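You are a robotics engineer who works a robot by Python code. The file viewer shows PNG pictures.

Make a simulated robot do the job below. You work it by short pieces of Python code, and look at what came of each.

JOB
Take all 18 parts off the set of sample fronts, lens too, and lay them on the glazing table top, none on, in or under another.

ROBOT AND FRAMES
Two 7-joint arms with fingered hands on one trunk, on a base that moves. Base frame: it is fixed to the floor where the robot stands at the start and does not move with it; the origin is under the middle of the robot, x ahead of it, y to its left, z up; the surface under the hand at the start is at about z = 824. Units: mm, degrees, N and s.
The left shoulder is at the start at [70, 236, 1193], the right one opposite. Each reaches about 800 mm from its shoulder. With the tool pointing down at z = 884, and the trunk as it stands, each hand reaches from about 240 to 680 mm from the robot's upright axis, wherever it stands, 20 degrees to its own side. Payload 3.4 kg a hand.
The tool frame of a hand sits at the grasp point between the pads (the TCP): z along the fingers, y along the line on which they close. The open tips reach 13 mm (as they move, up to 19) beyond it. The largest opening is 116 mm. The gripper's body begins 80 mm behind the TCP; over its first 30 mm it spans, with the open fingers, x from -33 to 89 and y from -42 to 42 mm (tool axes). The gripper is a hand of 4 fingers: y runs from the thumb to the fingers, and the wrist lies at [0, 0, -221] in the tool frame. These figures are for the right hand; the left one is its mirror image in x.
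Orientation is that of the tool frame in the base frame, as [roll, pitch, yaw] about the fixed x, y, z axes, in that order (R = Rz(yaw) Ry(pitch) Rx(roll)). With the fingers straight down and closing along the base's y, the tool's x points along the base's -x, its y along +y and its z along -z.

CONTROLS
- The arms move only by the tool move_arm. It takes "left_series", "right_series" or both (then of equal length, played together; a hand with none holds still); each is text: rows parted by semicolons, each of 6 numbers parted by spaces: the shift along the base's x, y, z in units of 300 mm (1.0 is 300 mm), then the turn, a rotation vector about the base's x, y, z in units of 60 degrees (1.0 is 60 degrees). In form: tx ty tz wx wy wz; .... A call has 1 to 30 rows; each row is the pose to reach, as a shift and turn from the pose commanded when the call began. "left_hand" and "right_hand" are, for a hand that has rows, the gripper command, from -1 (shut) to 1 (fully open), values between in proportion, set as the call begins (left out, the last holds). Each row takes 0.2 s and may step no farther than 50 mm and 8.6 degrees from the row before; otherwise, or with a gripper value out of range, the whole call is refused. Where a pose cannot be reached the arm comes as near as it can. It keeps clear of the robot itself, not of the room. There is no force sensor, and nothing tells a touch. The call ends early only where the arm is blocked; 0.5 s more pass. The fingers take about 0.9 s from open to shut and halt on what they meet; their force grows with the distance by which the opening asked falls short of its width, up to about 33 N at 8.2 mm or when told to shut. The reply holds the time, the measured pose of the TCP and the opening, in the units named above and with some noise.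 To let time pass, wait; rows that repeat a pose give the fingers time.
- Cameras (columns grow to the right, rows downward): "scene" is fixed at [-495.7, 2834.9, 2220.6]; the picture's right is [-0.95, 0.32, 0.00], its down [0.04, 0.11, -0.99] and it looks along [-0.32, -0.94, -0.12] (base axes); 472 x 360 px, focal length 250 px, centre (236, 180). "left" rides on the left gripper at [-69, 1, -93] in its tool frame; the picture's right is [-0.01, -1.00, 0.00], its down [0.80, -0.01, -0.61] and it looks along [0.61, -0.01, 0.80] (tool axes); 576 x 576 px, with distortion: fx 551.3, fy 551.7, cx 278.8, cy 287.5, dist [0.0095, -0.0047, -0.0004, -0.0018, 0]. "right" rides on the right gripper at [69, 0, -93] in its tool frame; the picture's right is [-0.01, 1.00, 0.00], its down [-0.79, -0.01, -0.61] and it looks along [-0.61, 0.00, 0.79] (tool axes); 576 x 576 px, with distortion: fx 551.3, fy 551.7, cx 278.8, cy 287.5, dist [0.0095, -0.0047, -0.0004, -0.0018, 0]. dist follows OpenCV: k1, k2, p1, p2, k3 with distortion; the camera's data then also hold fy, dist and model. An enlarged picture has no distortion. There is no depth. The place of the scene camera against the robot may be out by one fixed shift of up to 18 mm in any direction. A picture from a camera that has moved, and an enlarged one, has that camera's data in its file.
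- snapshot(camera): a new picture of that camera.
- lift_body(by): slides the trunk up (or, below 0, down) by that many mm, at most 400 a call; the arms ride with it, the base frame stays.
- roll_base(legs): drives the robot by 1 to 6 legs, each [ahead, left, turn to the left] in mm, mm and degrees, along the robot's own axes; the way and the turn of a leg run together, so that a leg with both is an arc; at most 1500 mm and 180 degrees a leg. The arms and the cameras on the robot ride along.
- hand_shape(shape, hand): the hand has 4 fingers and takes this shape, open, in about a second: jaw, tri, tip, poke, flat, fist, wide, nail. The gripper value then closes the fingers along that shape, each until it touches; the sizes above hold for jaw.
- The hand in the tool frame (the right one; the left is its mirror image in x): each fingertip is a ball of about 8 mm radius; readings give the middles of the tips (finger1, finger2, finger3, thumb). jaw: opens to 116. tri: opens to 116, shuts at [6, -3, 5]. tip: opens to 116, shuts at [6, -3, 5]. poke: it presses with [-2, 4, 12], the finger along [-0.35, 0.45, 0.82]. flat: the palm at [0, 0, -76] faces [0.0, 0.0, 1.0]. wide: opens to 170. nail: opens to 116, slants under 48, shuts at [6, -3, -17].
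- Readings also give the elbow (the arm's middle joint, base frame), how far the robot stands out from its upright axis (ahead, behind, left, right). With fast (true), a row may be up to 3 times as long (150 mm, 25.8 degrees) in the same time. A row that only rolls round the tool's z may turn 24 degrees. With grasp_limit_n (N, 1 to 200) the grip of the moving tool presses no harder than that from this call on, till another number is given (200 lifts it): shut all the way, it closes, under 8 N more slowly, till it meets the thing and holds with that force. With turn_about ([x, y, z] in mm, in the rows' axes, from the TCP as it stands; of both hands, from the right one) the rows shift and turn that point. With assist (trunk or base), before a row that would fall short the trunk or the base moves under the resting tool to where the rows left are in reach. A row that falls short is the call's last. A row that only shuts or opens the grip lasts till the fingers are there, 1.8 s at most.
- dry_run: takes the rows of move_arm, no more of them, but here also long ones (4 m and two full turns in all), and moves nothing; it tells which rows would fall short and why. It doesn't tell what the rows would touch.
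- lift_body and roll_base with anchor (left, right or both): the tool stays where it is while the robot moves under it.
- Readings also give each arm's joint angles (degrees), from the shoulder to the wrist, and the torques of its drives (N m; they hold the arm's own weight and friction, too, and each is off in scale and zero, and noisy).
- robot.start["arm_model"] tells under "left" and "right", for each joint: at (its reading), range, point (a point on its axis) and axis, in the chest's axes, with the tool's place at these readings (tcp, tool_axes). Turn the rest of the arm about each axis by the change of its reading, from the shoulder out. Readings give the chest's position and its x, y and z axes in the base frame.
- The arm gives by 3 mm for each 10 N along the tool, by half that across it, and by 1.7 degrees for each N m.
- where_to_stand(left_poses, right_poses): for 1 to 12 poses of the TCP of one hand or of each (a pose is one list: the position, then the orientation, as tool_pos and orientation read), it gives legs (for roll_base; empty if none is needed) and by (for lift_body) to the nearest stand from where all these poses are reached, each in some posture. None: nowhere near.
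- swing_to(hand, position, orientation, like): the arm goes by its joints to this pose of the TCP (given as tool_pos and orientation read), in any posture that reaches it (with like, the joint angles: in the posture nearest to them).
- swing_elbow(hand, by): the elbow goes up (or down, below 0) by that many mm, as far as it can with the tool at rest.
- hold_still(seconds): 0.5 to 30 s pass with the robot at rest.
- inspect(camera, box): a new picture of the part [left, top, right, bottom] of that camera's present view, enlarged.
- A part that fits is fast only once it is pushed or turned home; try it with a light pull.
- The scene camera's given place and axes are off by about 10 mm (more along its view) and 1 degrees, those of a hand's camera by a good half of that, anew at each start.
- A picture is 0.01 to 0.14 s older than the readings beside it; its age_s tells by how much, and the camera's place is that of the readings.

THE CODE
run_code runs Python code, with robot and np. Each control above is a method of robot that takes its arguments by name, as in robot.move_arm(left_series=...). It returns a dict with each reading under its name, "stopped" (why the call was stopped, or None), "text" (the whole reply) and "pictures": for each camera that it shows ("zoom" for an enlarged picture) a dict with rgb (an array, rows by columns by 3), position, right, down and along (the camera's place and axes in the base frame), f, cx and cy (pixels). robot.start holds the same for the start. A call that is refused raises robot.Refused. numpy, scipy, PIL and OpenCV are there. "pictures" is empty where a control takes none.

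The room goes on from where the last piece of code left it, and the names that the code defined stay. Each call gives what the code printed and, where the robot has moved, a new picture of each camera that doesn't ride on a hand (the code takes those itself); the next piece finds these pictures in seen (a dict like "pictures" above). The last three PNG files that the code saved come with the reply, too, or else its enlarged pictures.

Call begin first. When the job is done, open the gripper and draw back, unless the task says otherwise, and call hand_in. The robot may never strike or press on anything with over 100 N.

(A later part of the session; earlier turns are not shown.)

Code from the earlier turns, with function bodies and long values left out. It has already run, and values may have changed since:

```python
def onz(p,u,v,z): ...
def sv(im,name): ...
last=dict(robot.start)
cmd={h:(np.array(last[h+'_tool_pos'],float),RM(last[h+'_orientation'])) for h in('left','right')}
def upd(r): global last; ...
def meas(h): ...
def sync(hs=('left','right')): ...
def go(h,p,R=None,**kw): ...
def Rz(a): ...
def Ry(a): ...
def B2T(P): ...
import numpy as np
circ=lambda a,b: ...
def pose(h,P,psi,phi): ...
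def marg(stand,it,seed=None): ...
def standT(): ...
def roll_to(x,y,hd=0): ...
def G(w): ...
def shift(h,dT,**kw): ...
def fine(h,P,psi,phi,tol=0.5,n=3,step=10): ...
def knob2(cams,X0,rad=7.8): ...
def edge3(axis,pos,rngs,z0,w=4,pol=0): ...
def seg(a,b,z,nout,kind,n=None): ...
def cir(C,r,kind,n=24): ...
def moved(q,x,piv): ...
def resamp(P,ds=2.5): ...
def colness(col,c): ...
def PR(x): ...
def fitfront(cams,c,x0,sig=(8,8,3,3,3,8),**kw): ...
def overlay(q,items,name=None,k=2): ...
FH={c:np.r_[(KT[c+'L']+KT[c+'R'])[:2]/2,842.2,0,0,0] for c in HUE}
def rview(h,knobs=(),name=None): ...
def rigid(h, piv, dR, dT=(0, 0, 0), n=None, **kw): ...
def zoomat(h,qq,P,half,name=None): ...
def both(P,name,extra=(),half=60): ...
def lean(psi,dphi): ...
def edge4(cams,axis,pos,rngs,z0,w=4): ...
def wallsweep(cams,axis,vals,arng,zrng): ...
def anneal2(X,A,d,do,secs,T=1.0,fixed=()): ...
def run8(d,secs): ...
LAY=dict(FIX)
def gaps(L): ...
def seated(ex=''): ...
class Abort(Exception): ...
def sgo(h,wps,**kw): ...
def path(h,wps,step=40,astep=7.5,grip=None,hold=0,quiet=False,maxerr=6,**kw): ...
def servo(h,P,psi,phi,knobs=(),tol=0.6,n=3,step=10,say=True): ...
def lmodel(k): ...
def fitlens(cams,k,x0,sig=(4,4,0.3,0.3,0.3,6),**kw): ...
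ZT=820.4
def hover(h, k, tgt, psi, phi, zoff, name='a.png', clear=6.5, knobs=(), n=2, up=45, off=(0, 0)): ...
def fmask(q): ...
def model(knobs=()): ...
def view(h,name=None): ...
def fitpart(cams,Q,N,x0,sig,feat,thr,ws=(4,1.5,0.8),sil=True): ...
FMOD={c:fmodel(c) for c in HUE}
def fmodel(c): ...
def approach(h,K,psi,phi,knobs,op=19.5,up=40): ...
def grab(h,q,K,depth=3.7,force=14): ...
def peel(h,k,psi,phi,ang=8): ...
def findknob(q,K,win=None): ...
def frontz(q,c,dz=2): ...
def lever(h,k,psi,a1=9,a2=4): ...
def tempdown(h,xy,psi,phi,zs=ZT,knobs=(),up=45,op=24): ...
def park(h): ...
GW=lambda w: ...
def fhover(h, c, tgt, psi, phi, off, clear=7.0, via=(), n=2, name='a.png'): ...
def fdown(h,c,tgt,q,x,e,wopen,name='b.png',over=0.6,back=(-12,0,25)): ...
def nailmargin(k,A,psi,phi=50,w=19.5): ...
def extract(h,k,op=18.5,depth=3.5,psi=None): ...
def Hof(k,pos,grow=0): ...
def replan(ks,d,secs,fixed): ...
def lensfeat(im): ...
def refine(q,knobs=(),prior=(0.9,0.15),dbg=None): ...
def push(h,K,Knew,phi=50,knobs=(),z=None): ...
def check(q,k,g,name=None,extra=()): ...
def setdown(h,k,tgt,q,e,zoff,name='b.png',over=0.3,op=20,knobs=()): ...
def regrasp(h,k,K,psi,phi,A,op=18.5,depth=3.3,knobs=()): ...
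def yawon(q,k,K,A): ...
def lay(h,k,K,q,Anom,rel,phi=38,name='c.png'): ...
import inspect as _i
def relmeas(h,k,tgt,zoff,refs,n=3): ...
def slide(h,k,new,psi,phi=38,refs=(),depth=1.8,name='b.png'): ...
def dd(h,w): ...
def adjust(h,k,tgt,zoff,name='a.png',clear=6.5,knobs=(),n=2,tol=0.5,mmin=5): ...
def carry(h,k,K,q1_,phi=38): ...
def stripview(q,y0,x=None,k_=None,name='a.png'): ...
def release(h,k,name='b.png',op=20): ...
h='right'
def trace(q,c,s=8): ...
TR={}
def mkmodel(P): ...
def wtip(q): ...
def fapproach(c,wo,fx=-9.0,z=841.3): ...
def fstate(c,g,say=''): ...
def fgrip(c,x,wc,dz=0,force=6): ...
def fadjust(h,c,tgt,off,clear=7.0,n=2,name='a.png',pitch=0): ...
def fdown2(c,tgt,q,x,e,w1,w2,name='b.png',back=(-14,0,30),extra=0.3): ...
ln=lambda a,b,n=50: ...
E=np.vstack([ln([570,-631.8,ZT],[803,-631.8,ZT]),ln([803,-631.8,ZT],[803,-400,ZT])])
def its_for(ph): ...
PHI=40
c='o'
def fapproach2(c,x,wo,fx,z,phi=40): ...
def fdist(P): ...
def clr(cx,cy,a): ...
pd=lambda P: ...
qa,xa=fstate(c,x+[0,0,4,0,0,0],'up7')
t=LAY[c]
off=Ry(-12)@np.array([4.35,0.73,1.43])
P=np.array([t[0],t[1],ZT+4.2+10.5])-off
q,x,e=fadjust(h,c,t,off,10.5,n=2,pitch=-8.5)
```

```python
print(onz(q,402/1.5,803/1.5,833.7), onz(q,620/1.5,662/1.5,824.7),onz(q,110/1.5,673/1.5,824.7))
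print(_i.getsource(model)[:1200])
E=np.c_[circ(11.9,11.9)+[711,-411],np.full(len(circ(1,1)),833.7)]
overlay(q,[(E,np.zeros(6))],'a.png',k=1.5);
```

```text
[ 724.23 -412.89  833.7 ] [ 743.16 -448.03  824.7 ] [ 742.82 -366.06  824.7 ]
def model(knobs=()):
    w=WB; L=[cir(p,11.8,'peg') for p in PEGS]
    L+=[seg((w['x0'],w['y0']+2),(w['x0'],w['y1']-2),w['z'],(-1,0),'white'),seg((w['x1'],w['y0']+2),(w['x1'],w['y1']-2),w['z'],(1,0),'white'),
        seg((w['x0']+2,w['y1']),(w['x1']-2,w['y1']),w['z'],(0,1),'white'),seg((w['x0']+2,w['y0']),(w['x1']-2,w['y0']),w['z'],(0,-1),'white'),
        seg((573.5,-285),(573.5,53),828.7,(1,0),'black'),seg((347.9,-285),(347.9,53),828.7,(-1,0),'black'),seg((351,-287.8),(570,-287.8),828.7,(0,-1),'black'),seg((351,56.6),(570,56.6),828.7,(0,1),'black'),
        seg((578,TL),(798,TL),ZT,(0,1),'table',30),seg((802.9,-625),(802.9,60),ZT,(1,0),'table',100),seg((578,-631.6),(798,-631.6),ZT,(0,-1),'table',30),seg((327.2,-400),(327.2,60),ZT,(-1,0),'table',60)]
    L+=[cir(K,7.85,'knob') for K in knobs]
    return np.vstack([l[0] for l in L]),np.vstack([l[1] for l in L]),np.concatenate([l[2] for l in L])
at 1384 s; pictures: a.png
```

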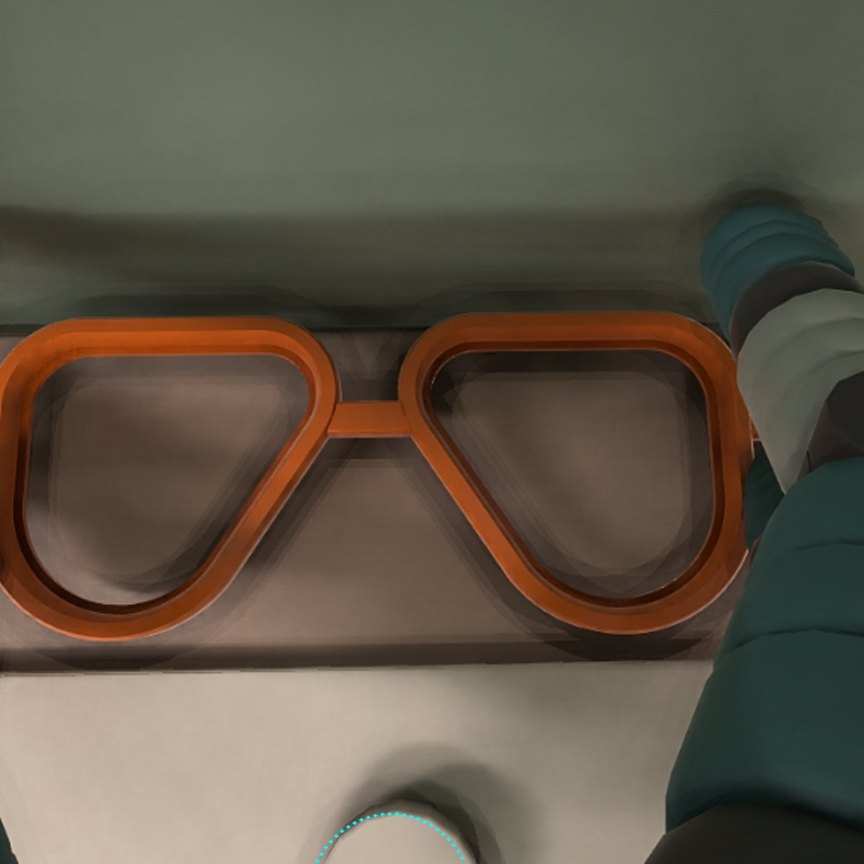

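```python
q=fdown2(c,t,q,x,np.array([-2.2,-1.3,0]),124,131,extra=0.2)
```

```text
tips bottom 825.2646090564847 front low 825.9733545796507 dz -5.06460905648471
down [ 770.66 -408.22  829.08] (array([ 774.74, -407.77,  828.56,    0.58,   -4.62,   -0.2 ]), 104, 0.08)
placed o [ 772.18 -407.65  824.53    0.19    0.59   -0.05] 125 0.1 target (772.8, -407.6, 0) (23, 0.25124945134151416)
at 1390 s; pictures: scene, b.png
```

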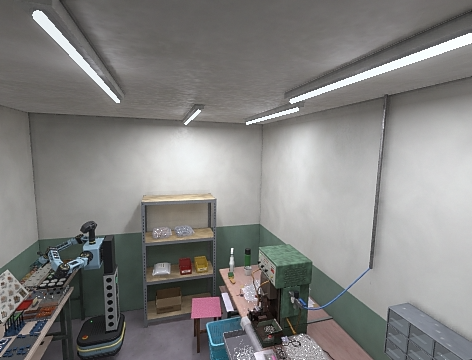

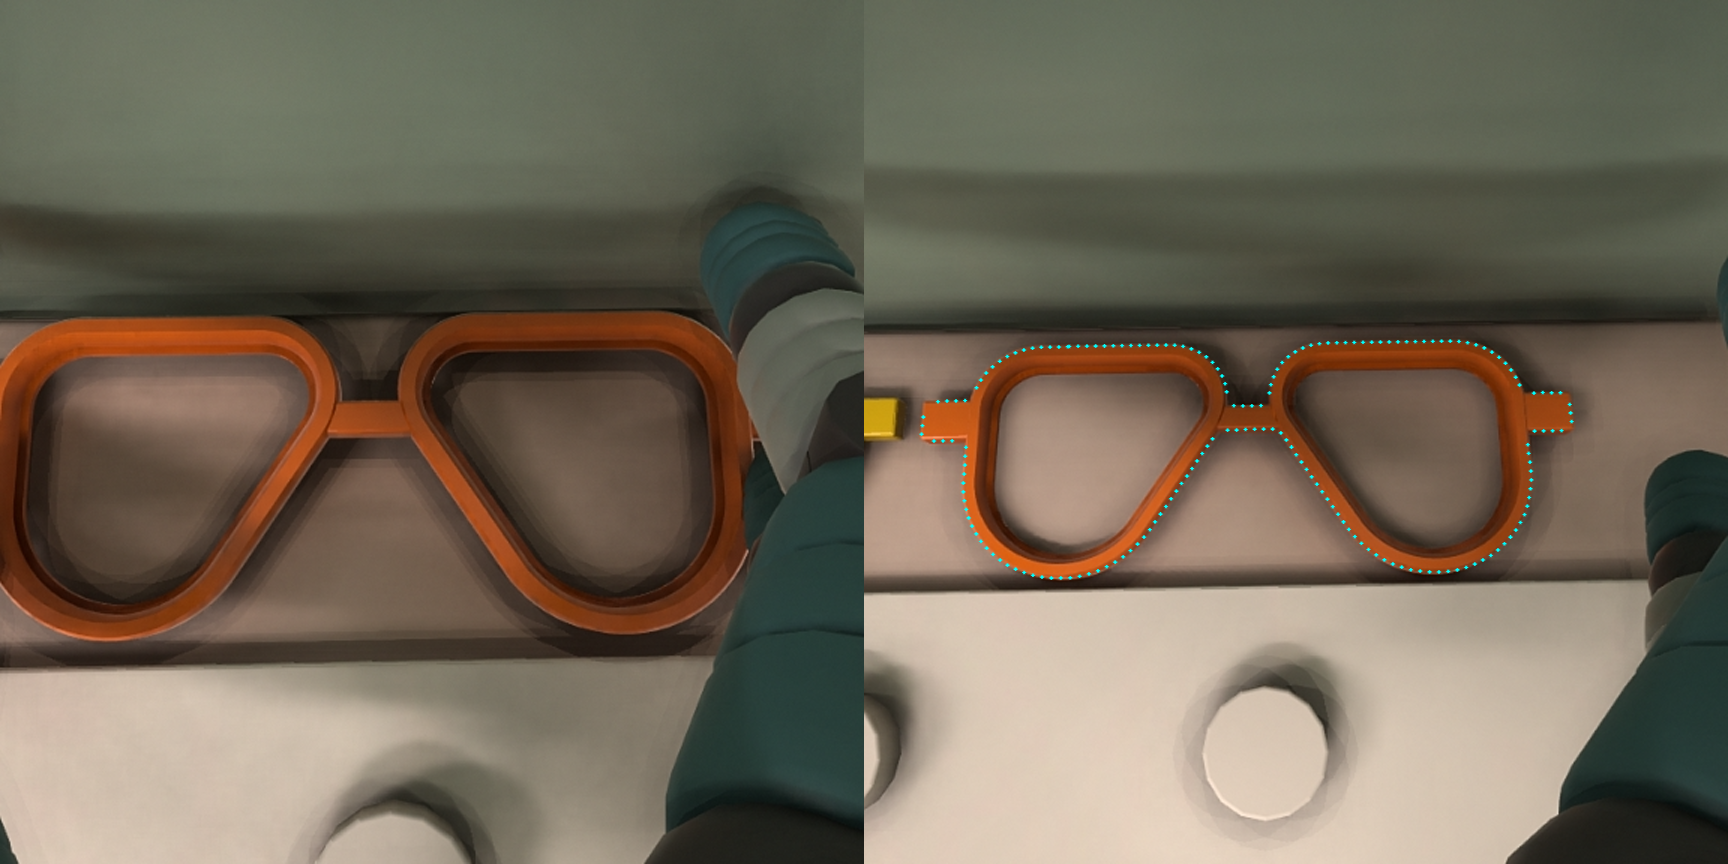

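```python
sgo(h,[pose(h,[700,-380,910],0,45),pose(h,[560,-180,920],10,40)],quiet=True)
r=upd(robot.hand_shape(shape='jaw',hand='right')); sync()
roll_to(-20,-35,-20); print(B2T(meas('right')[0]),B2T(meas('left')[0]),last['chest position'])
c='p'; P=FH[c][:3]+[-10,0,0]
print(dd(h,[pose(h,[450,-230,915],0,35),pose(h,[365,-202,910],0,30),pose(h,P+[0,0,45],0,PHI),pose(h,P,0,PHI)]))
```

```text
stand [-18.8 -26.3 -19.9] None out [577.0, 263.0, 558.0, 498.0]
[ 435.21 -345.63  935.1 ] [ 480.77    3.51 1101.3 ] [-18.9, -26.0, 1142.3]
every row is in reach
at 1395 s; pictures: scene
```

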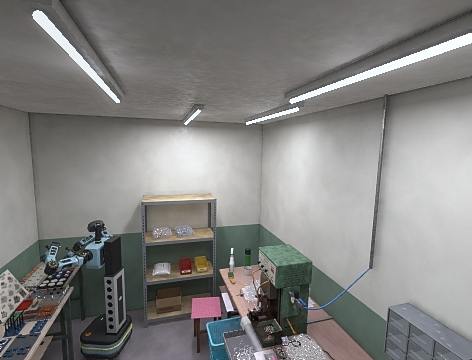

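```python
sgo(h,[pose(h,[450,-230,915],0,35),pose(h,[362,-200,910],0,30)],grip=1,quiet=True); qp=rview(h); print(qp['fit'][:3],qp['position'],last['right_joint angles'],last['stands out'])
P,yc,v=trace(qp,'p'); TR['p']=(P,yc); Q,N=mkmodel(P*(144.6/np.ptp(P[:,1]))); FMOD['p']=(Q-0.15*N,N); sv(v,'b.png'); xp=fitfront([qp],c,FH[c],sig=(2,2,3,2,3,2)); print(xp)
print('wall',[(xx,round(float(np.mean([P[np.abs(P[:,0]-xx)<0.2,1].max(),-P[np.abs(P[:,0]-xx)<0.2,1].min()])),1)) for xx in(2,0,-3,-6,-9,-12,-15)])
overlay(qp,[(fmodel(c)[0],xp[0])],'a.png',k=1.5);
```

```text
(93, 0.1551606366790469, array([-0.16, -0.05, -0.73,  0.01, -0.06,  0.05])) [ 389.25 -207.   1036.72] [104.6, 31.6, -108.6, 126.7, -117.4, 67.3, -7.3] [501.0, 263.0, 559.0, 422.0]
p x -22.8 23.4 len 143.6 yc -1.44
(array([ 386.58, -202.92,  841.58,   -0.  ,   -0.33,   -0.  ]), 176, 0.04)
wall [(2, 57.9), (0, 57.1), (-3, 56.0), (-6, 54.9), (-9, 53.8), (-12, 52.5), (-15, 50.6)]
at 1397 s; pictures: scene, b.png, a.png
```

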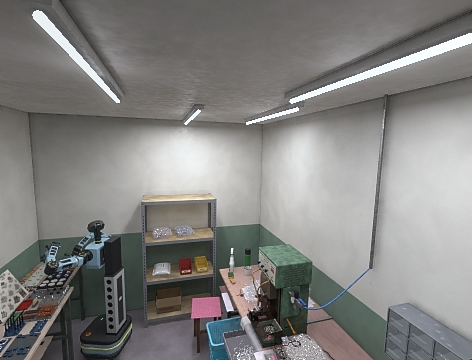

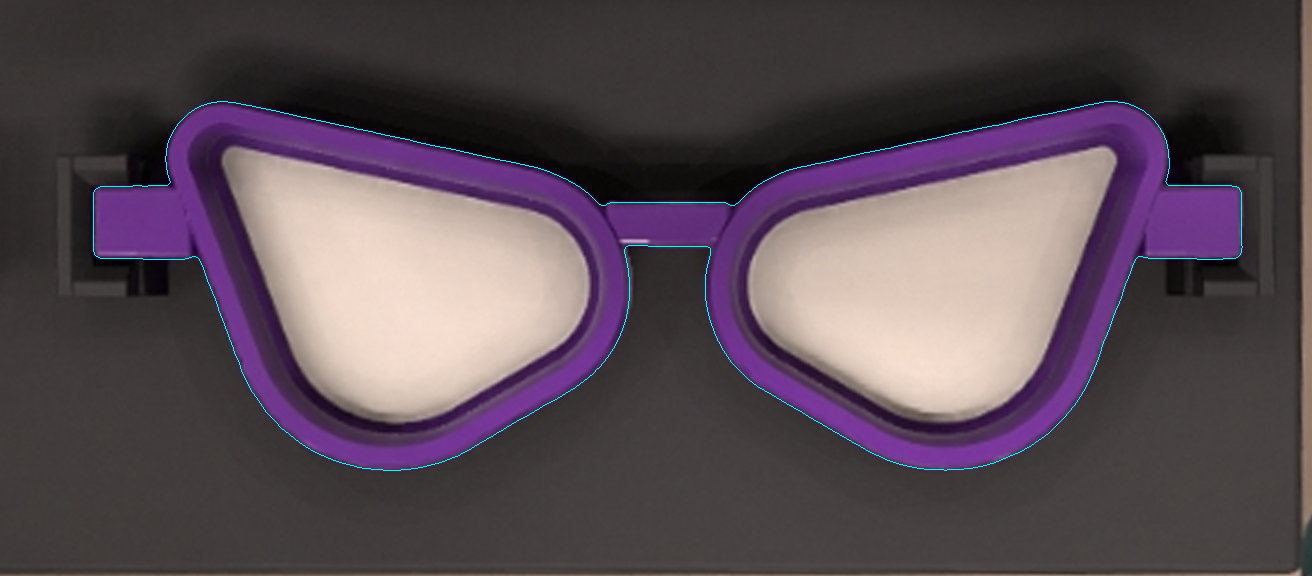

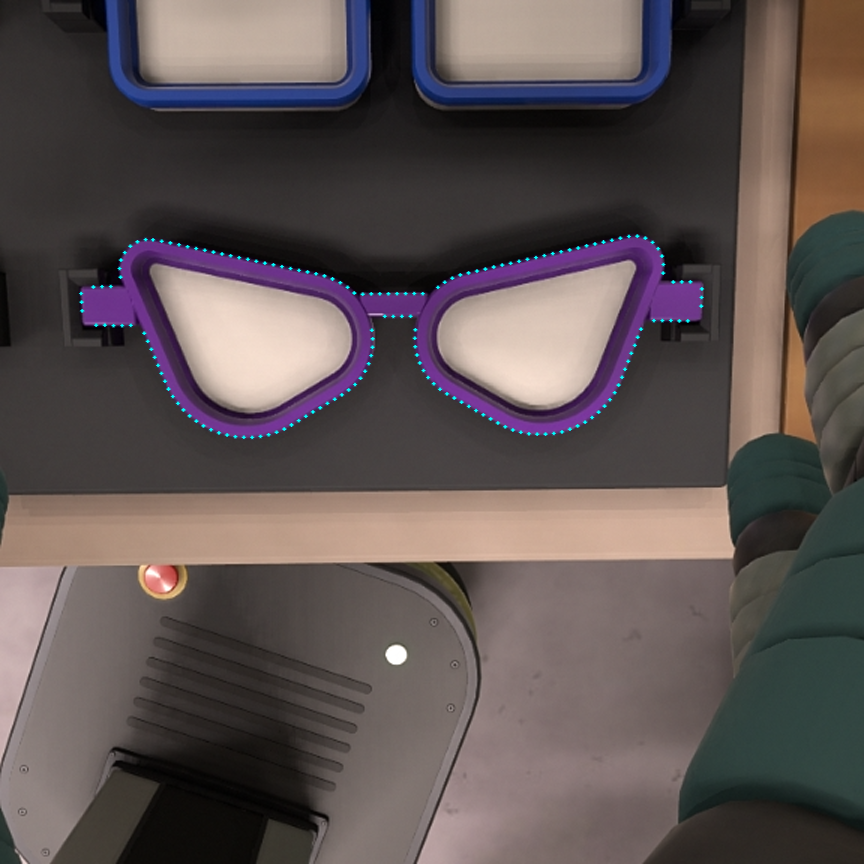

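```python
q,x=fapproach2('p',xp[0]*[1,1,1,0,0,1],116,-10.0,840.6); print(last['right_fingertips'])
```

```text
servo right pinch [ 377.01 -202.93  858.14] err [-0.44  0.   -0.14] 0.11 its 1 fit 64 0.17 [ 0.51 -1.29 -0.44]
front (array([ 386.65, -202.79,  841.89,   -0.16,   -0.02,    0.09]), 151, 0.04)
ready front (array([ 386.5 , -203.04,  841.01,   -0.29,   -0.25,   -0.  ]), 139, 0.05) off [9.51 0.21 0.65] tips rel  [[-8.7, -65.5, -0.9], [-9.3, 65.7, -0.4]]
pinch [ 377.   -203.25  840.37] (53, 0.21668334474435944) tips [[ 377.82 -268.55  840.13]
 [ 377.17 -137.35  840.66]]
[[19.1, 65.7, 3.9], [-18.5, 65.3, 5.0], [-18.7, -65.9, 4.2], [19.2, -66.4, 4.1]]
at 1405 s; pictures: scene, a.png
```

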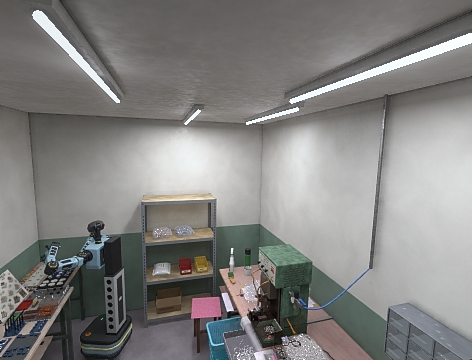

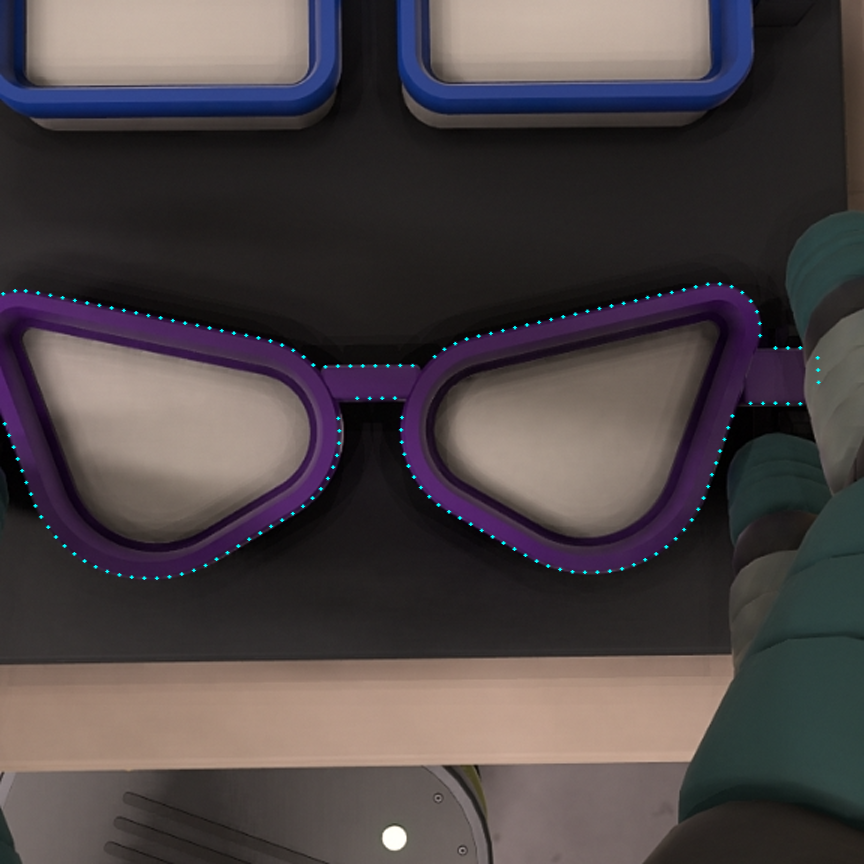

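```python
def GG(w): return GW(w) if last['right_shape']=='wide' else G(w)
def fgrip(c,x,wc,d=None,force=6):
    h='right'
    if d is not None: shift(h,d,step=2)
    go(h,cmd[h][0],grip=GG(wc),grasp_limit_n=force,hold=1,quiet=True); qa,xa=fstate(c,x,'closed')
    shift(h,[0,0,3],step=1.5,hold=1); qb,xb=fstate(c,xa+[0,0,2,0,0,0],'up3')
    sv(np.hstack([overlay(qa,[(fmodel(c)[0],xa)],k=1.5),overlay(qb,[(fmodel(c)[0],xb)],k=1.5)]),'a.png'); return qb,xb
q,x=fgrip(c,x,96,d=[-0.6,0,-0.3])
```

```text
closed front (array([ 386.84, -202.59,  842.42,   -0.36,    0.48,   -0.  ]), 96, 0.04) off [11.07  0.23  1.17] tips rel  [[-10.2, -60.7, -1.5], [-10.5, 58.8, -1.0]]
up3 front (array([ 386.77, -203.09,  843.84,   -0.32,    1.26,   -0.04]), 97, 0.04) off [11.38  0.21  0.62] tips rel  [[-10.5, -60.7, -1.0], [-10.8, 58.8, -0.4]]
at 1413 s; pictures: scene, a.png
```

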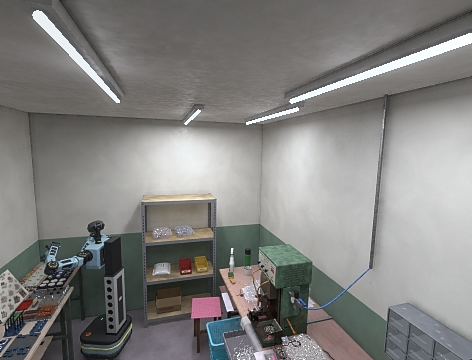

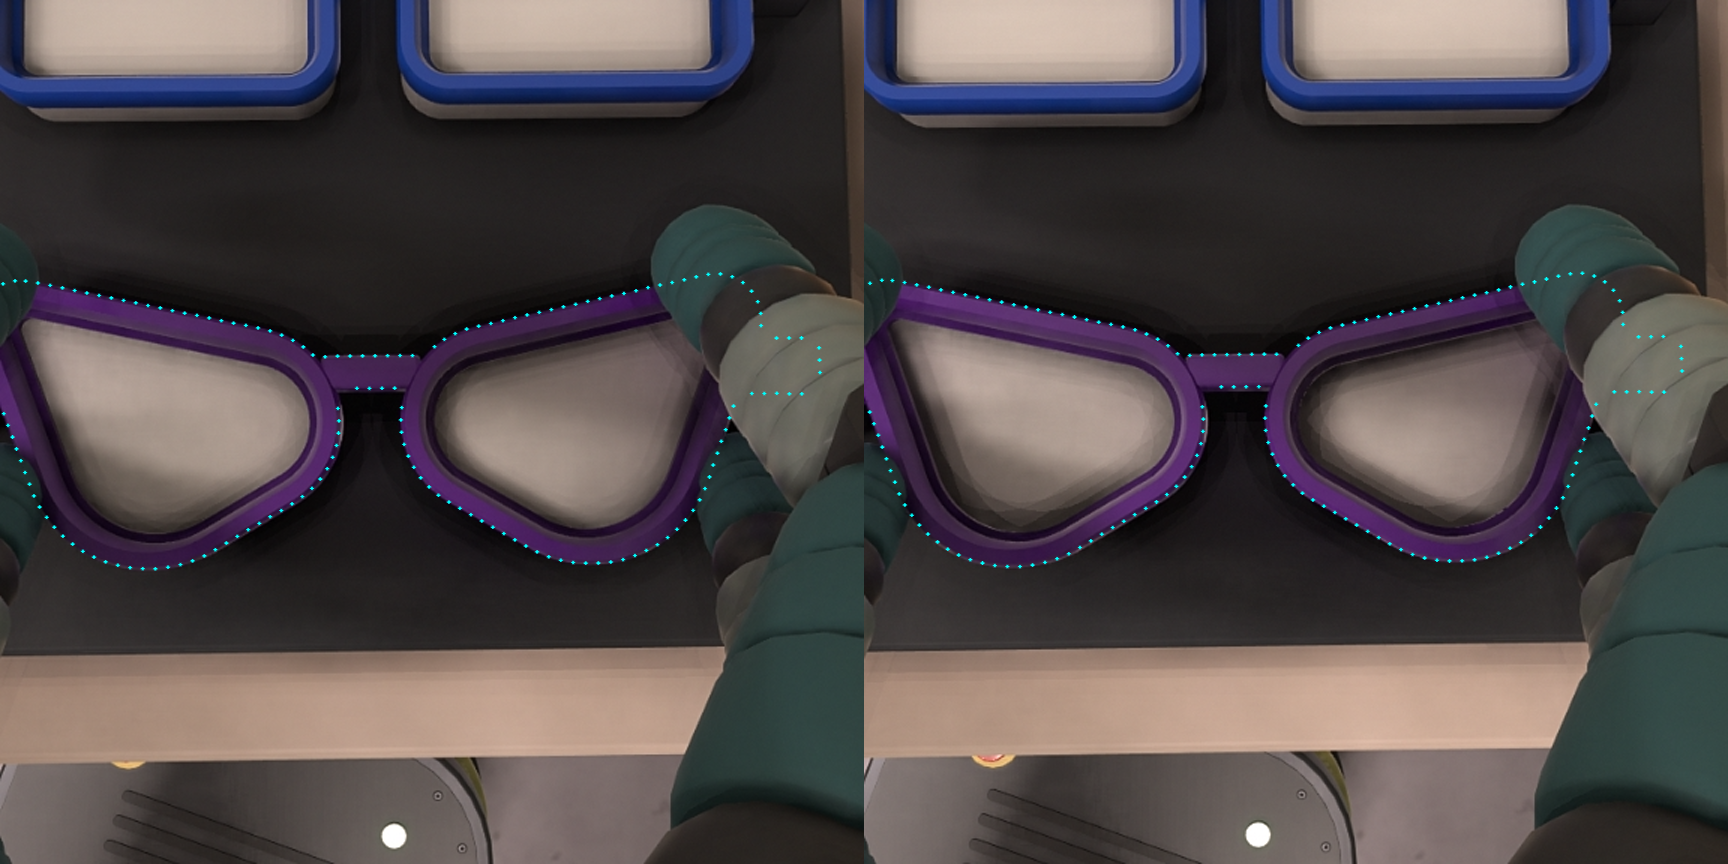

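```python
shift(h,[0,0,7],step=1.5,hold=1); qa,xa=fstate(c,x+[0,0,6.5,0,1,0],'up10')
upd(robot.hold_still(seconds=2)); q,x=fstate(c,xa,'later')
sv(np.hstack([overlay(qa,[(fmodel(c)[0],xa)],k=1.5),overlay(q,[(fmodel(c)[0],x)],k=1.5)]),'a.png')
```

```text
up10 front (array([ 387.62, -202.74,  852.33,   -0.27,    1.61,   -0.06]), 98, 0.04) off [11.54  0.1   0.51] tips rel  [[-10.7, -60.6, -0.9], [-10.9, 58.9, -0.4]]
later front (array([ 387.59, -202.72,  852.25,   -0.31,    1.36,   -0.05]), 97, 0.03) off [11.53  0.1   0.5 ] tips rel  [[-10.7, -60.6, -0.8], [-10.9, 58.9, -0.4]]
at 1417 s; pictures: scene, a.png
```

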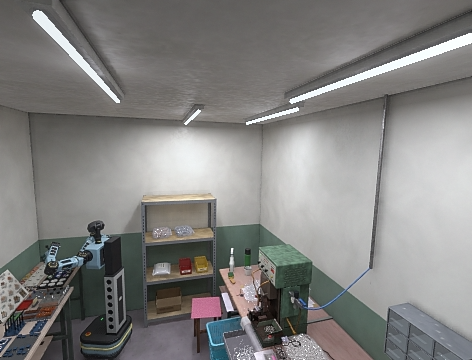

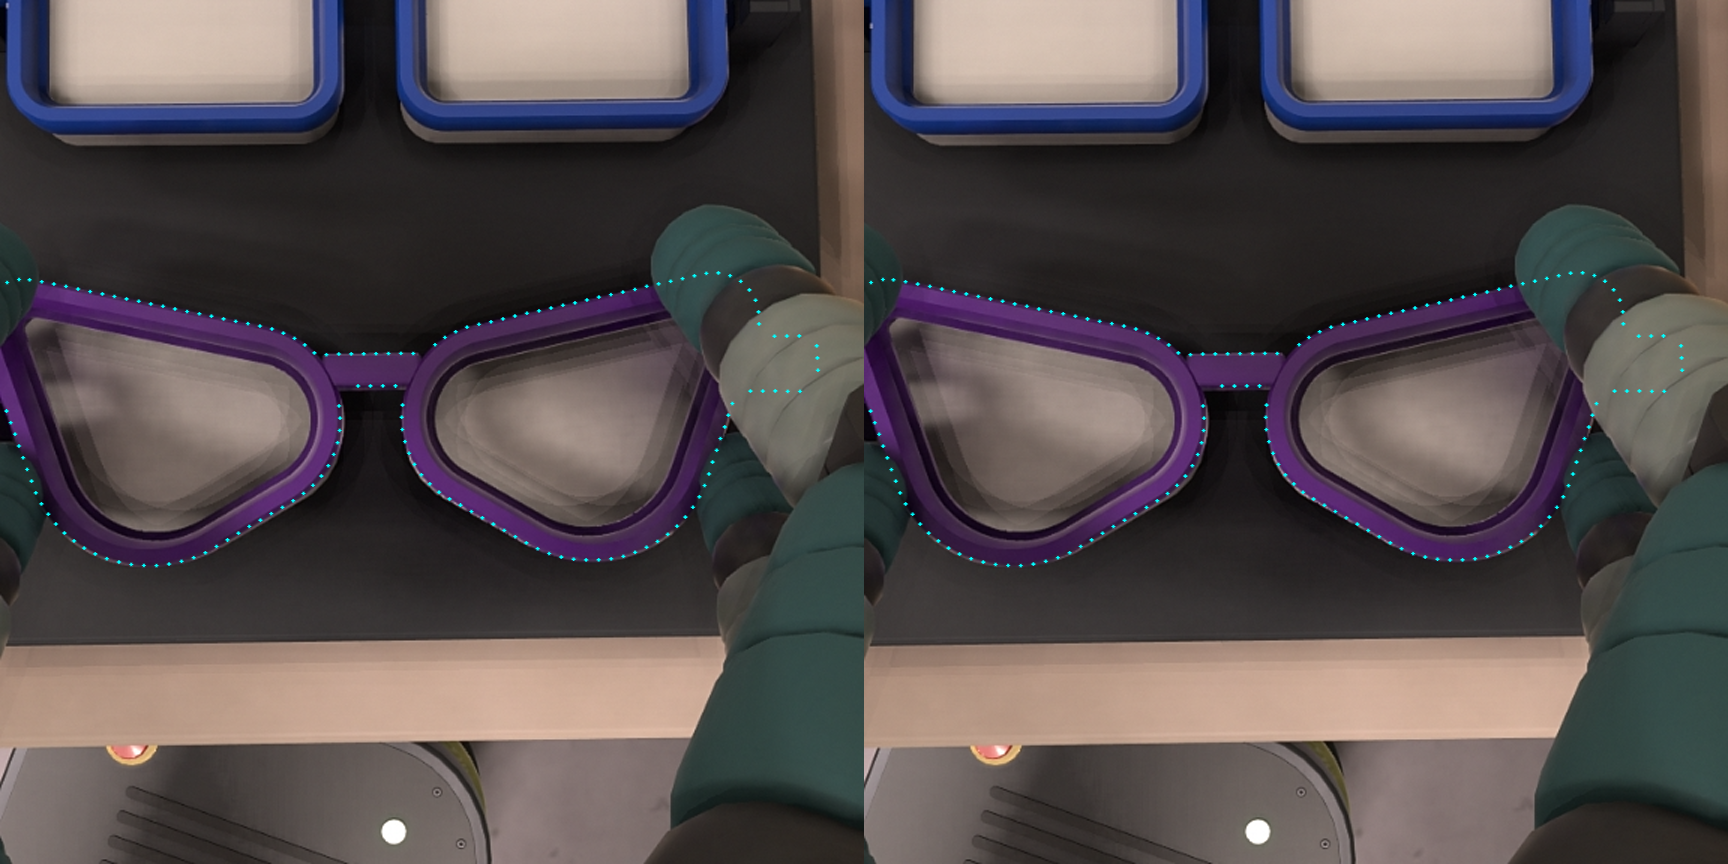

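```python
def roll_to(x,y,hd=0,anchor=None):
    s=standT(); th=hd-s[2]; d=Rz(-s[2]-th/2)@np.array([x-s[0],y-s[1],0])/np.sinc(np.radians(th/2)/np.pi)
    kw={'anchor':anchor} if anchor else {}
    r=upd(robot.roll_base(legs=[[float(d[0]),float(d[1]),float(th)]],**kw)); sync()
    print('stand',np.round(standT(),1),r['stopped'],'out',last['stands out'],'elbow',B2T(np.array(last['right_elbow']))); return r
shift(h,[0,0,18],step=4)
sgo(h,[pose(h,[610,-370,872],0,40)],step=15,quiet=True); print(B2T(np.array(last['right_elbow'])),last['stands out'])
q,x=fstate(c,np.r_[view(h)['pinch']+[11.5,0,0.5],0,1.5,0],'mid')
r=roll_to(33,-82,20,anchor='right'); print(r['text'][:300])
q,x=fstate(c,np.r_[view(h)['pinch']+[11.5,0,0.5],0,1.5,0],'rolled'); print(q['fit'][:3],last['right_joint angles']); overlay(q,[(fmodel(c)[0],x)],'a.png',k=1.5);
```

```text
[ 188.55 -430.57 1136.8 ] [770.0, 263.0, 559.0, 379.0]
mid front (array([ 623.65, -370.55,  872.5 ,   -0.15,    3.97,    0.09]), 86, 0.04) off [12.54 -0.01 -0.18] tips rel  [[-11.8, -60.5, -0.1], [-11.8, 59.0, 0.3]]
stand [ 28.3 -82.   19.3] None out [508.0, 263.0, 557.0, 572.0] elbow [ 236.97 -550.42 1120.1 ]
time_s: 1430.4
left_tool_pos: [408.2, 242.9, 1101.2]
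left_orientation: [179.9, 40.0, 176.7]
left_grip_width: 44.2
left_shape: jaw
left_fingertips: [[-18.6, 31.3, 4.4], [19.2, 30.6, 5.5], [19.2, -30.4, 5.2], [-18.9, -30.0, 4.3]]
left_joint angles: [102.6, 74.0, -74.5, 132.2, -94.4, 77.1, -49.1]
left_
rolled front (array([ 623.18, -370.71,  871.48,   -0.01,    4.41,    0.34]), 86, 0.04) off [12.83 -0.05 -0.57] tips rel  [[-12.1, -60.5, 0.2], [-12.1, 59.0, 0.7]]
(54, 0.20894681586535363, array([-0.18,  0.05,  0.25,  0.02, -0.01,  0.01])) [101.9, 102.5, -116.4, 123.2, -133.0, 52.0, -34.1]
at 1431 s; pictures: scene, a.png
```

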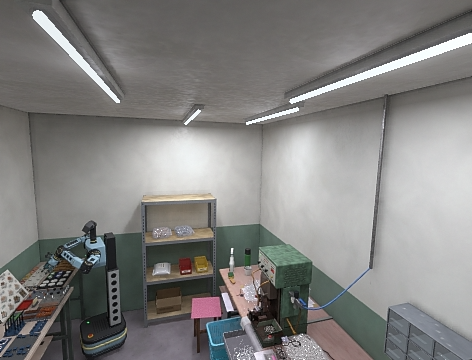

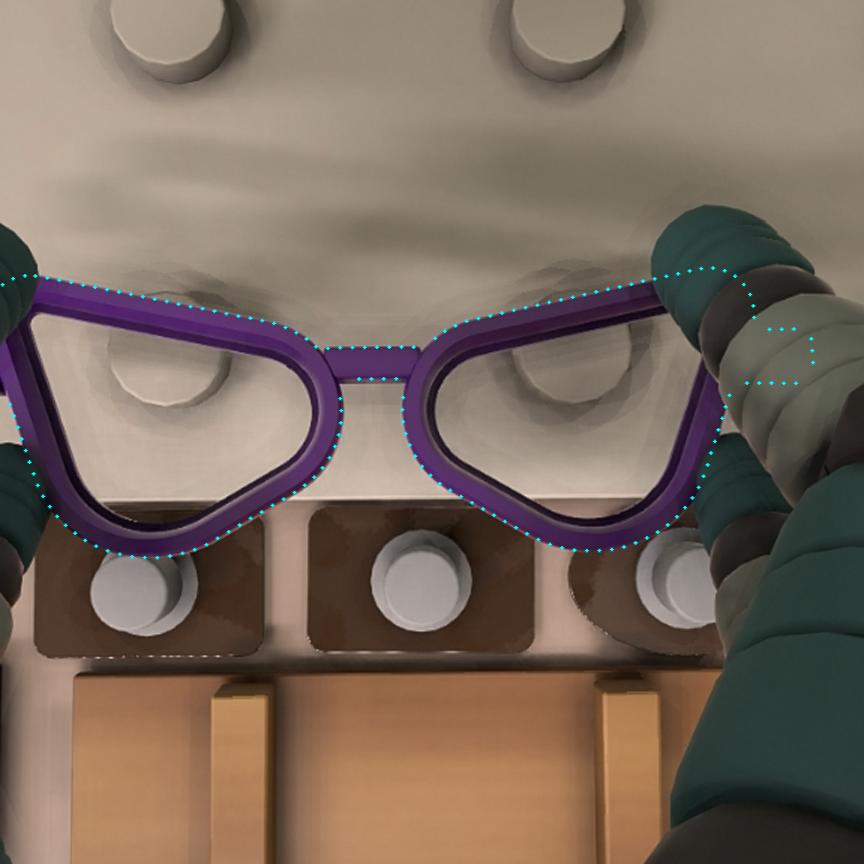

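```python
LAY['p']=(771.5,-557.8,0); t=LAY[c]; off=np.array([13.0,0,0.2]); P=np.array([t[0],t[1],ZT+4.2+9.5])-off
sgo(h,[pose(h,[735,-420,868],0,44)],step=15,quiet=True); print(B2T(np.array(last['right_elbow'])))
sgo(h,[pose(h,[P[0]-6,P[1]+5,858],0,44)],step=12,quiet=True); print(B2T(np.array(last['right_elbow'])))
sgo(h,[pose(h,P+[-1.5,1,0],0,44)],step=5,hold=1,quiet=True)
q,x,e=fadjust(h,c,t,off,9.5,n=2,pitch=1); print(B2T(np.array(last['right_elbow'])),q['tT']+np.array(q['tips'])@q['RT'].T)
```

```text
[ 315.13 -516.09 1134.7 ]
[ 321.05 -518.41 1131.4 ]
front [ 772.95 -556.    834.72   -0.17    2.68    0.28] 79 0.06 pinch [ 759.2  -556.02  835.14] fit 9 0.84 err [-1.45 -1.8  -0.62] -0.28
front [ 771.2  -557.98  834.7    -0.13    3.57    0.16] 78 0.05 pinch [ 757.39 -557.98  835.14] fit 11 0.9 err [ 0.3   0.18 -0.6 ] -0.16
[309.6, -522.4, 1126.2] [583.0, 263.0, 557.0, 759.0] tips rel [[-13.6, -59.0, 0.0], [-13.5, 58.4, 0.6]]
[ 333.93 -507.19 1126.2 ] [[ 786.33 -605.55  859.08]
 [ 757.6  -616.98  834.72]
 [ 757.68 -499.58  835.34]
 [ 786.99 -506.04  859.13]]
at 1441 s; pictures: scene, a.png
```

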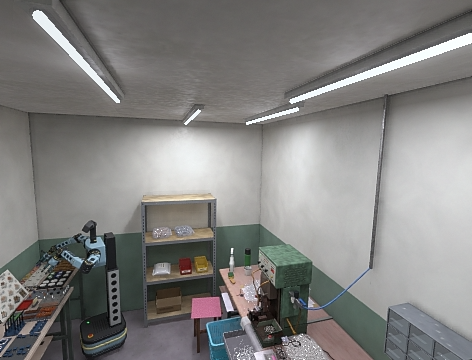

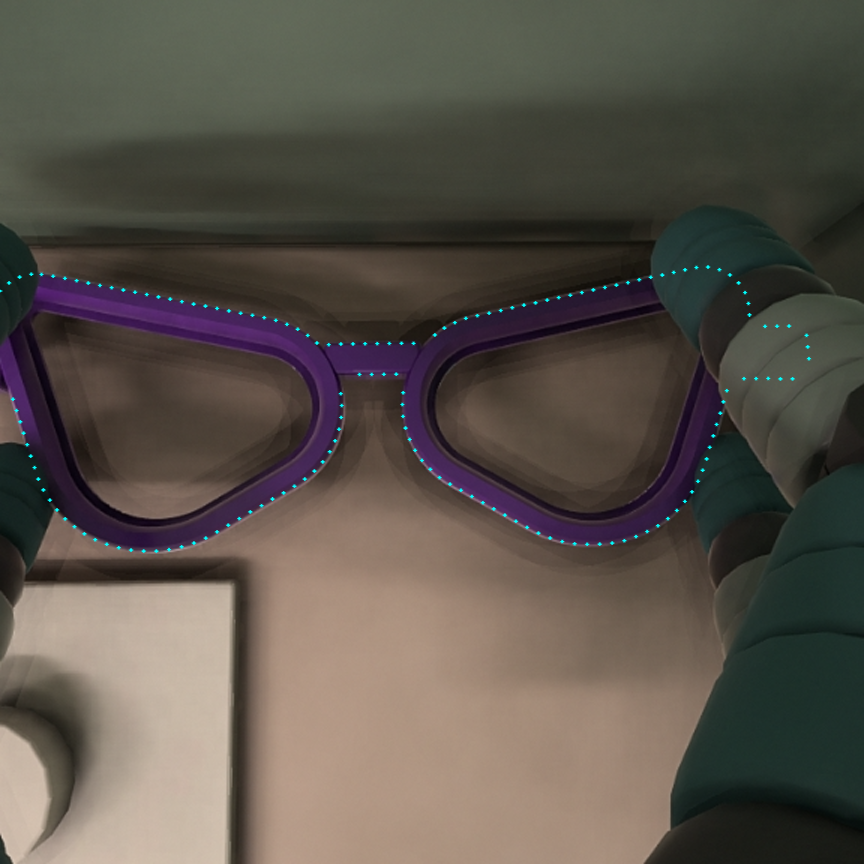

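```python
cn=onz(q,234/1.5,582/1.5,824.7); print(cn); e2=e+np.r_[cn[:2]-[743.1,-533.4],0]; print(e2)
if np.linalg.norm(e2[:2])<2.5:
    GW_=GW; GW=lambda w:G(w)
    try: q=fdown2(c,t,q,x,e2*1.3,106,112,extra=0.2,back=(-14,8,30))
    finally: GW=GW_
```

```text
[ 742.75 -534.01  824.7 ]
[-0.05 -0.44 -0.6 ]
tips bottom 827.0295377302068 front low 828.8169513941477 dz -6.829537730206835
down [ 756.88 -558.92  829.56] (array([ 770.69, -558.95,  829.03,   -0.04,    3.28,    0.16]), 78, 0.05)
placed p [ 770.86 -557.64  824.37   -0.19   -0.55    0.11] 124 0.07 target (771.5, -557.8, 0) (37, 0.30018628468992603)
at 1448 s; pictures: scene, b.png
```

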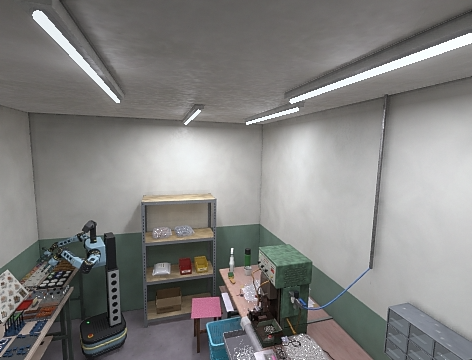

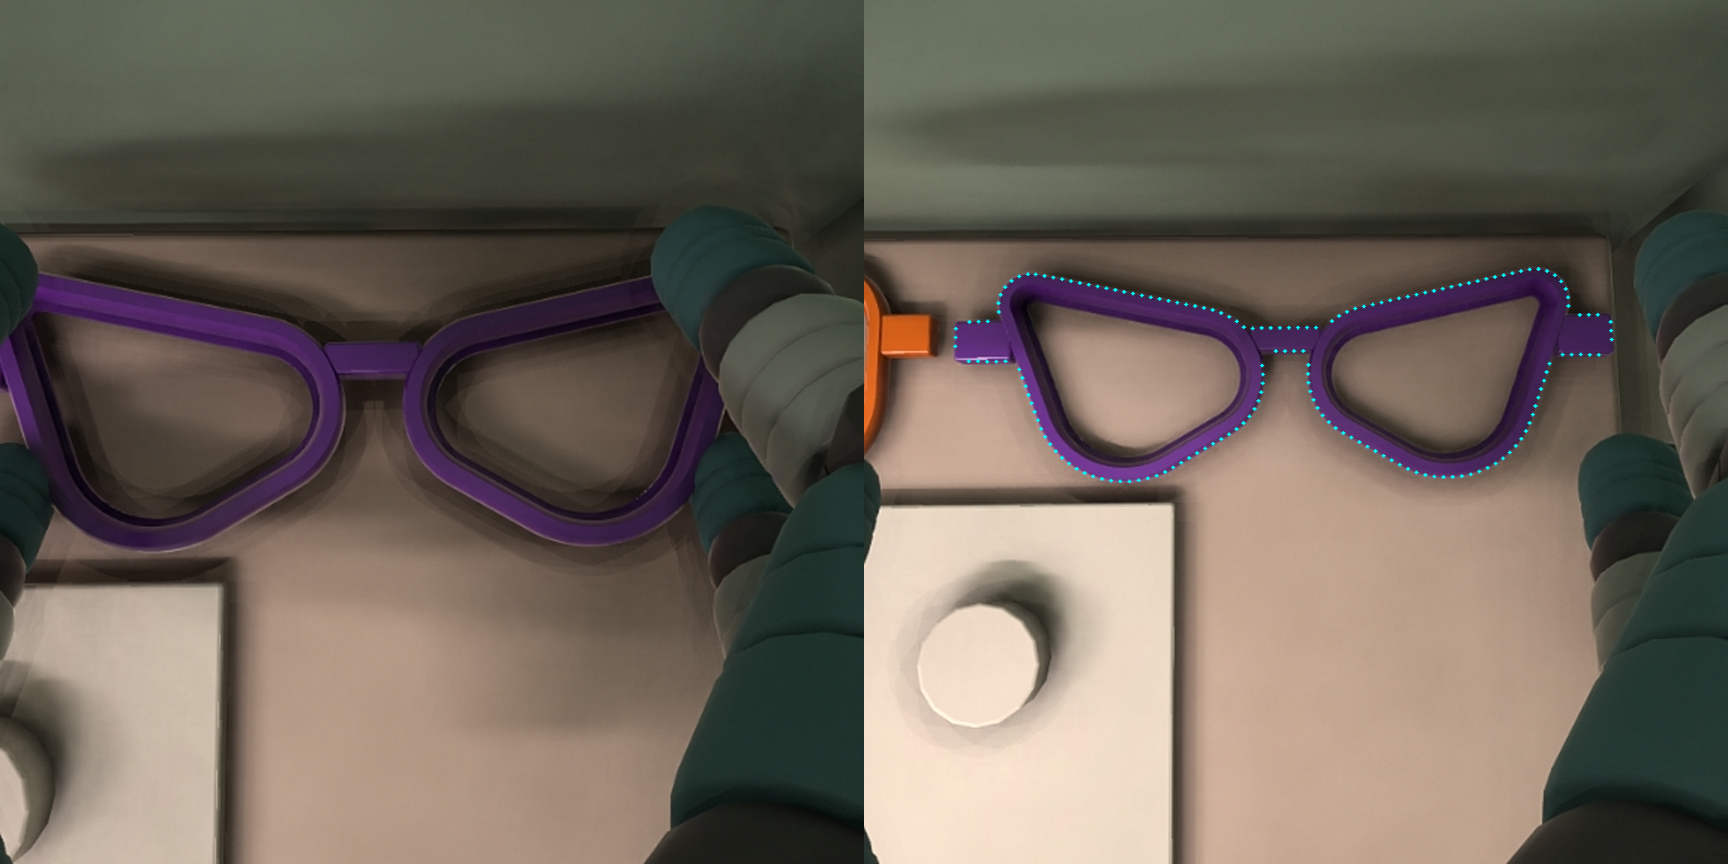

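```python
LAY['b']=(656.5,-557.5,-90); LAY['g']=(656.5,-605.3,-90)
sgo(h,[pose(h,[720,-440,900],0,40)],step=20,quiet=True)
for c_ in 'bg':
    t_=LAY[c_]; Pp=np.array([t_[0],t_[1]+8,828]); print(c_,dd(h,[pose(h,[650,-400,872],-45,40),pose(h,[655,-480,870],-90,42),pose(h,Pp+[0,0,30],-90,44),pose(h,Pp,-90,44)]))
print(dd(h,[pose(h,[620,-200,900],0,40),pose(h,[493,-30,890],0,40),pose(h,[493,-30,839],0,40)]))
s=(*standT()[:2],last['chest position'][2],standT()[2])
for it in[(h,[493,-30,840],0,40),(h,[650,-400,872],-45,40),(h,[655,-480,870],-90,42),(h,[656,-548,828],-90,44),(h,[656,-598,828],-90,44)]: print(it[1],marg(s,it,np.array(last['right_joint angles'])))
```

```text
b every row is in reach
g every row is in reach
every row is in reach
[493, -30, 840] (np.float64(24.03067644143394), array([  96.16,   27.39, -117.99,  119.97, -134.68,   84.43,   32.21]), array([ 443.05, -294.81, 1158.78]))
[650, -400, 872] (np.float64(28.05195346815526), array([  78.64,   78.34,  -92.02,  104.08, -135.95,   81.2 ,    8.3 ]), array([ 332.34, -501.73, 1127.14]))
[655, -480, 870] (np.float64(19.477673844331363), array([  88.7 ,   64.28, -105.13,   72.86, -122.2 ,   95.52,   30.72]), array([ 381.61, -455.16, 1133.95]))
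[656, -548, 828] (np.float64(29.30869759556441), array([  79.64,   65.54, -102.16,   63.32, -125.81,   85.69,   26.11]), array([ 375.11, -460.59, 1113.8 ]))
[656, -598, 828] (np.float64(34.78408481737303), array([  77.54,   67.15, -100.41,   56.41, -125.93,   80.22,   19.74]), array([ 369.32, -466.58, 1111.09]))
at 1449 s; pictures: scene
```

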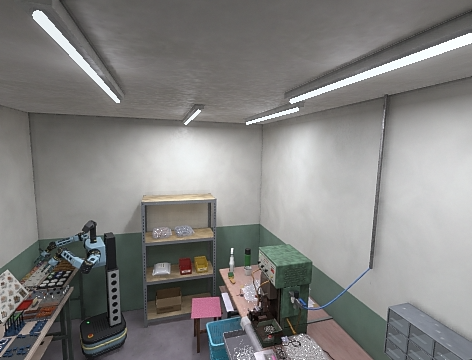

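```python
sgo(h,[pose(h,[620,-330,905],0,40)],quiet=True)
r=upd(robot.hand_shape(shape='wide',hand='right')); sync()
roll_to(-15,-35,-17,anchor='right')
c='g'; xg=FH['g']+[0,-1,0,0,0,0]
q,x=fapproach2('g',xg,135,-7.6,838.6); print(last['right_fingertips'])
```

```text
stand [-11.5 -36.5 -17.3] None out [749.0, 263.0, 559.0, 395.0] elbow [ 209.57 -441.19 1135.6 ]
servo right pinch [ 523.01 -203.37  856.81] err [3.89 0.84 1.19] 0.14 its 2 fit 42 0.11 [-2.84 -0.09 -0.8 ]
front (array([ 530.87, -203.15,  841.81,    0.08,   -0.02,    0.05]), 148, 0.05)
ready front (array([ 534.74, -203.21,  843.07,   -0.1 ,   -0.11,   -0.03]), 134, 0.06) off [8.06 0.21 4.18] tips rel  [[-10.8, -76.2, -0.5], [-11.3, 74.9, -0.3]]
pinch [ 526.69 -203.41  838.89] (59, 0.08088812405174026) tips [[ 523.93 -279.42  842.56]
 [ 523.51 -128.32  842.77]]
[[18.9, 76.6, -0.1], [-18.7, 76.0, -0.4], [-19.0, -75.1, -0.6], [18.9, -75.9, -1.0]]
at 1467 s; pictures: scene, a.png
```

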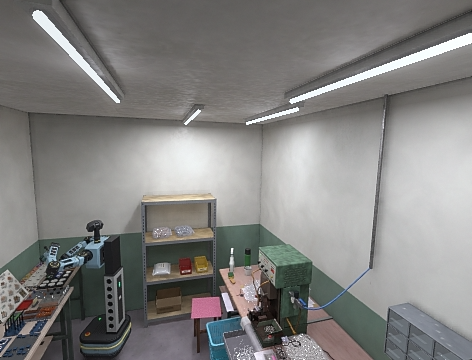

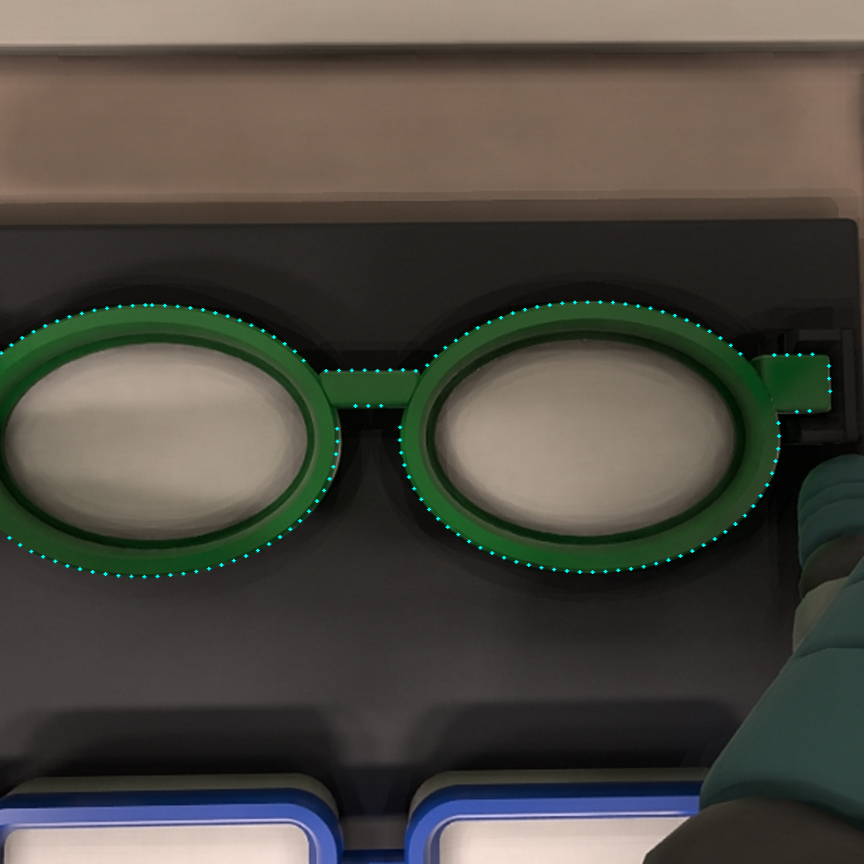

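```python
q,x=fgrip(c,x,114,force=5)
if x[2]>843.2 and abs(x[4])<5:
    shift(h,[0,0,7],step=1.5,hold=1); q,x=fstate(c,x+[0,0,6.5,0,1,0],'up10'); overlay(q,[(fmodel(c)[0],x)],'b.png',k=1.5)
```

```text
closed front (array([ 534.89, -200.93,  842.69,   -0.01,   -0.66,    0.12]), 122, 0.05) off [8.62 0.52 3.91] tips rel  [[-8.9, -68.6, -3.3], [-8.7, 67.0, -4.2]]
up3 front (array([ 535.18, -201.56,  844.13,   -0.26,    2.83,    0.02]), 120, 0.08) off [9.19 0.38 2.05] tips rel  [[-9.0, -67.3, -1.9], [-8.8, 66.5, -2.1]]
up10 front (array([ 536.61, -203.01,  846.38,    0.66,   11.72,    0.37]), 86, 0.08) off [10.17  0.42 -2.58] tips rel  [[-10.6, -65.7, 2.9], [-9.4, 66.5, 2.5]]
at 1473 s; pictures: scene, a.png, b.png
```

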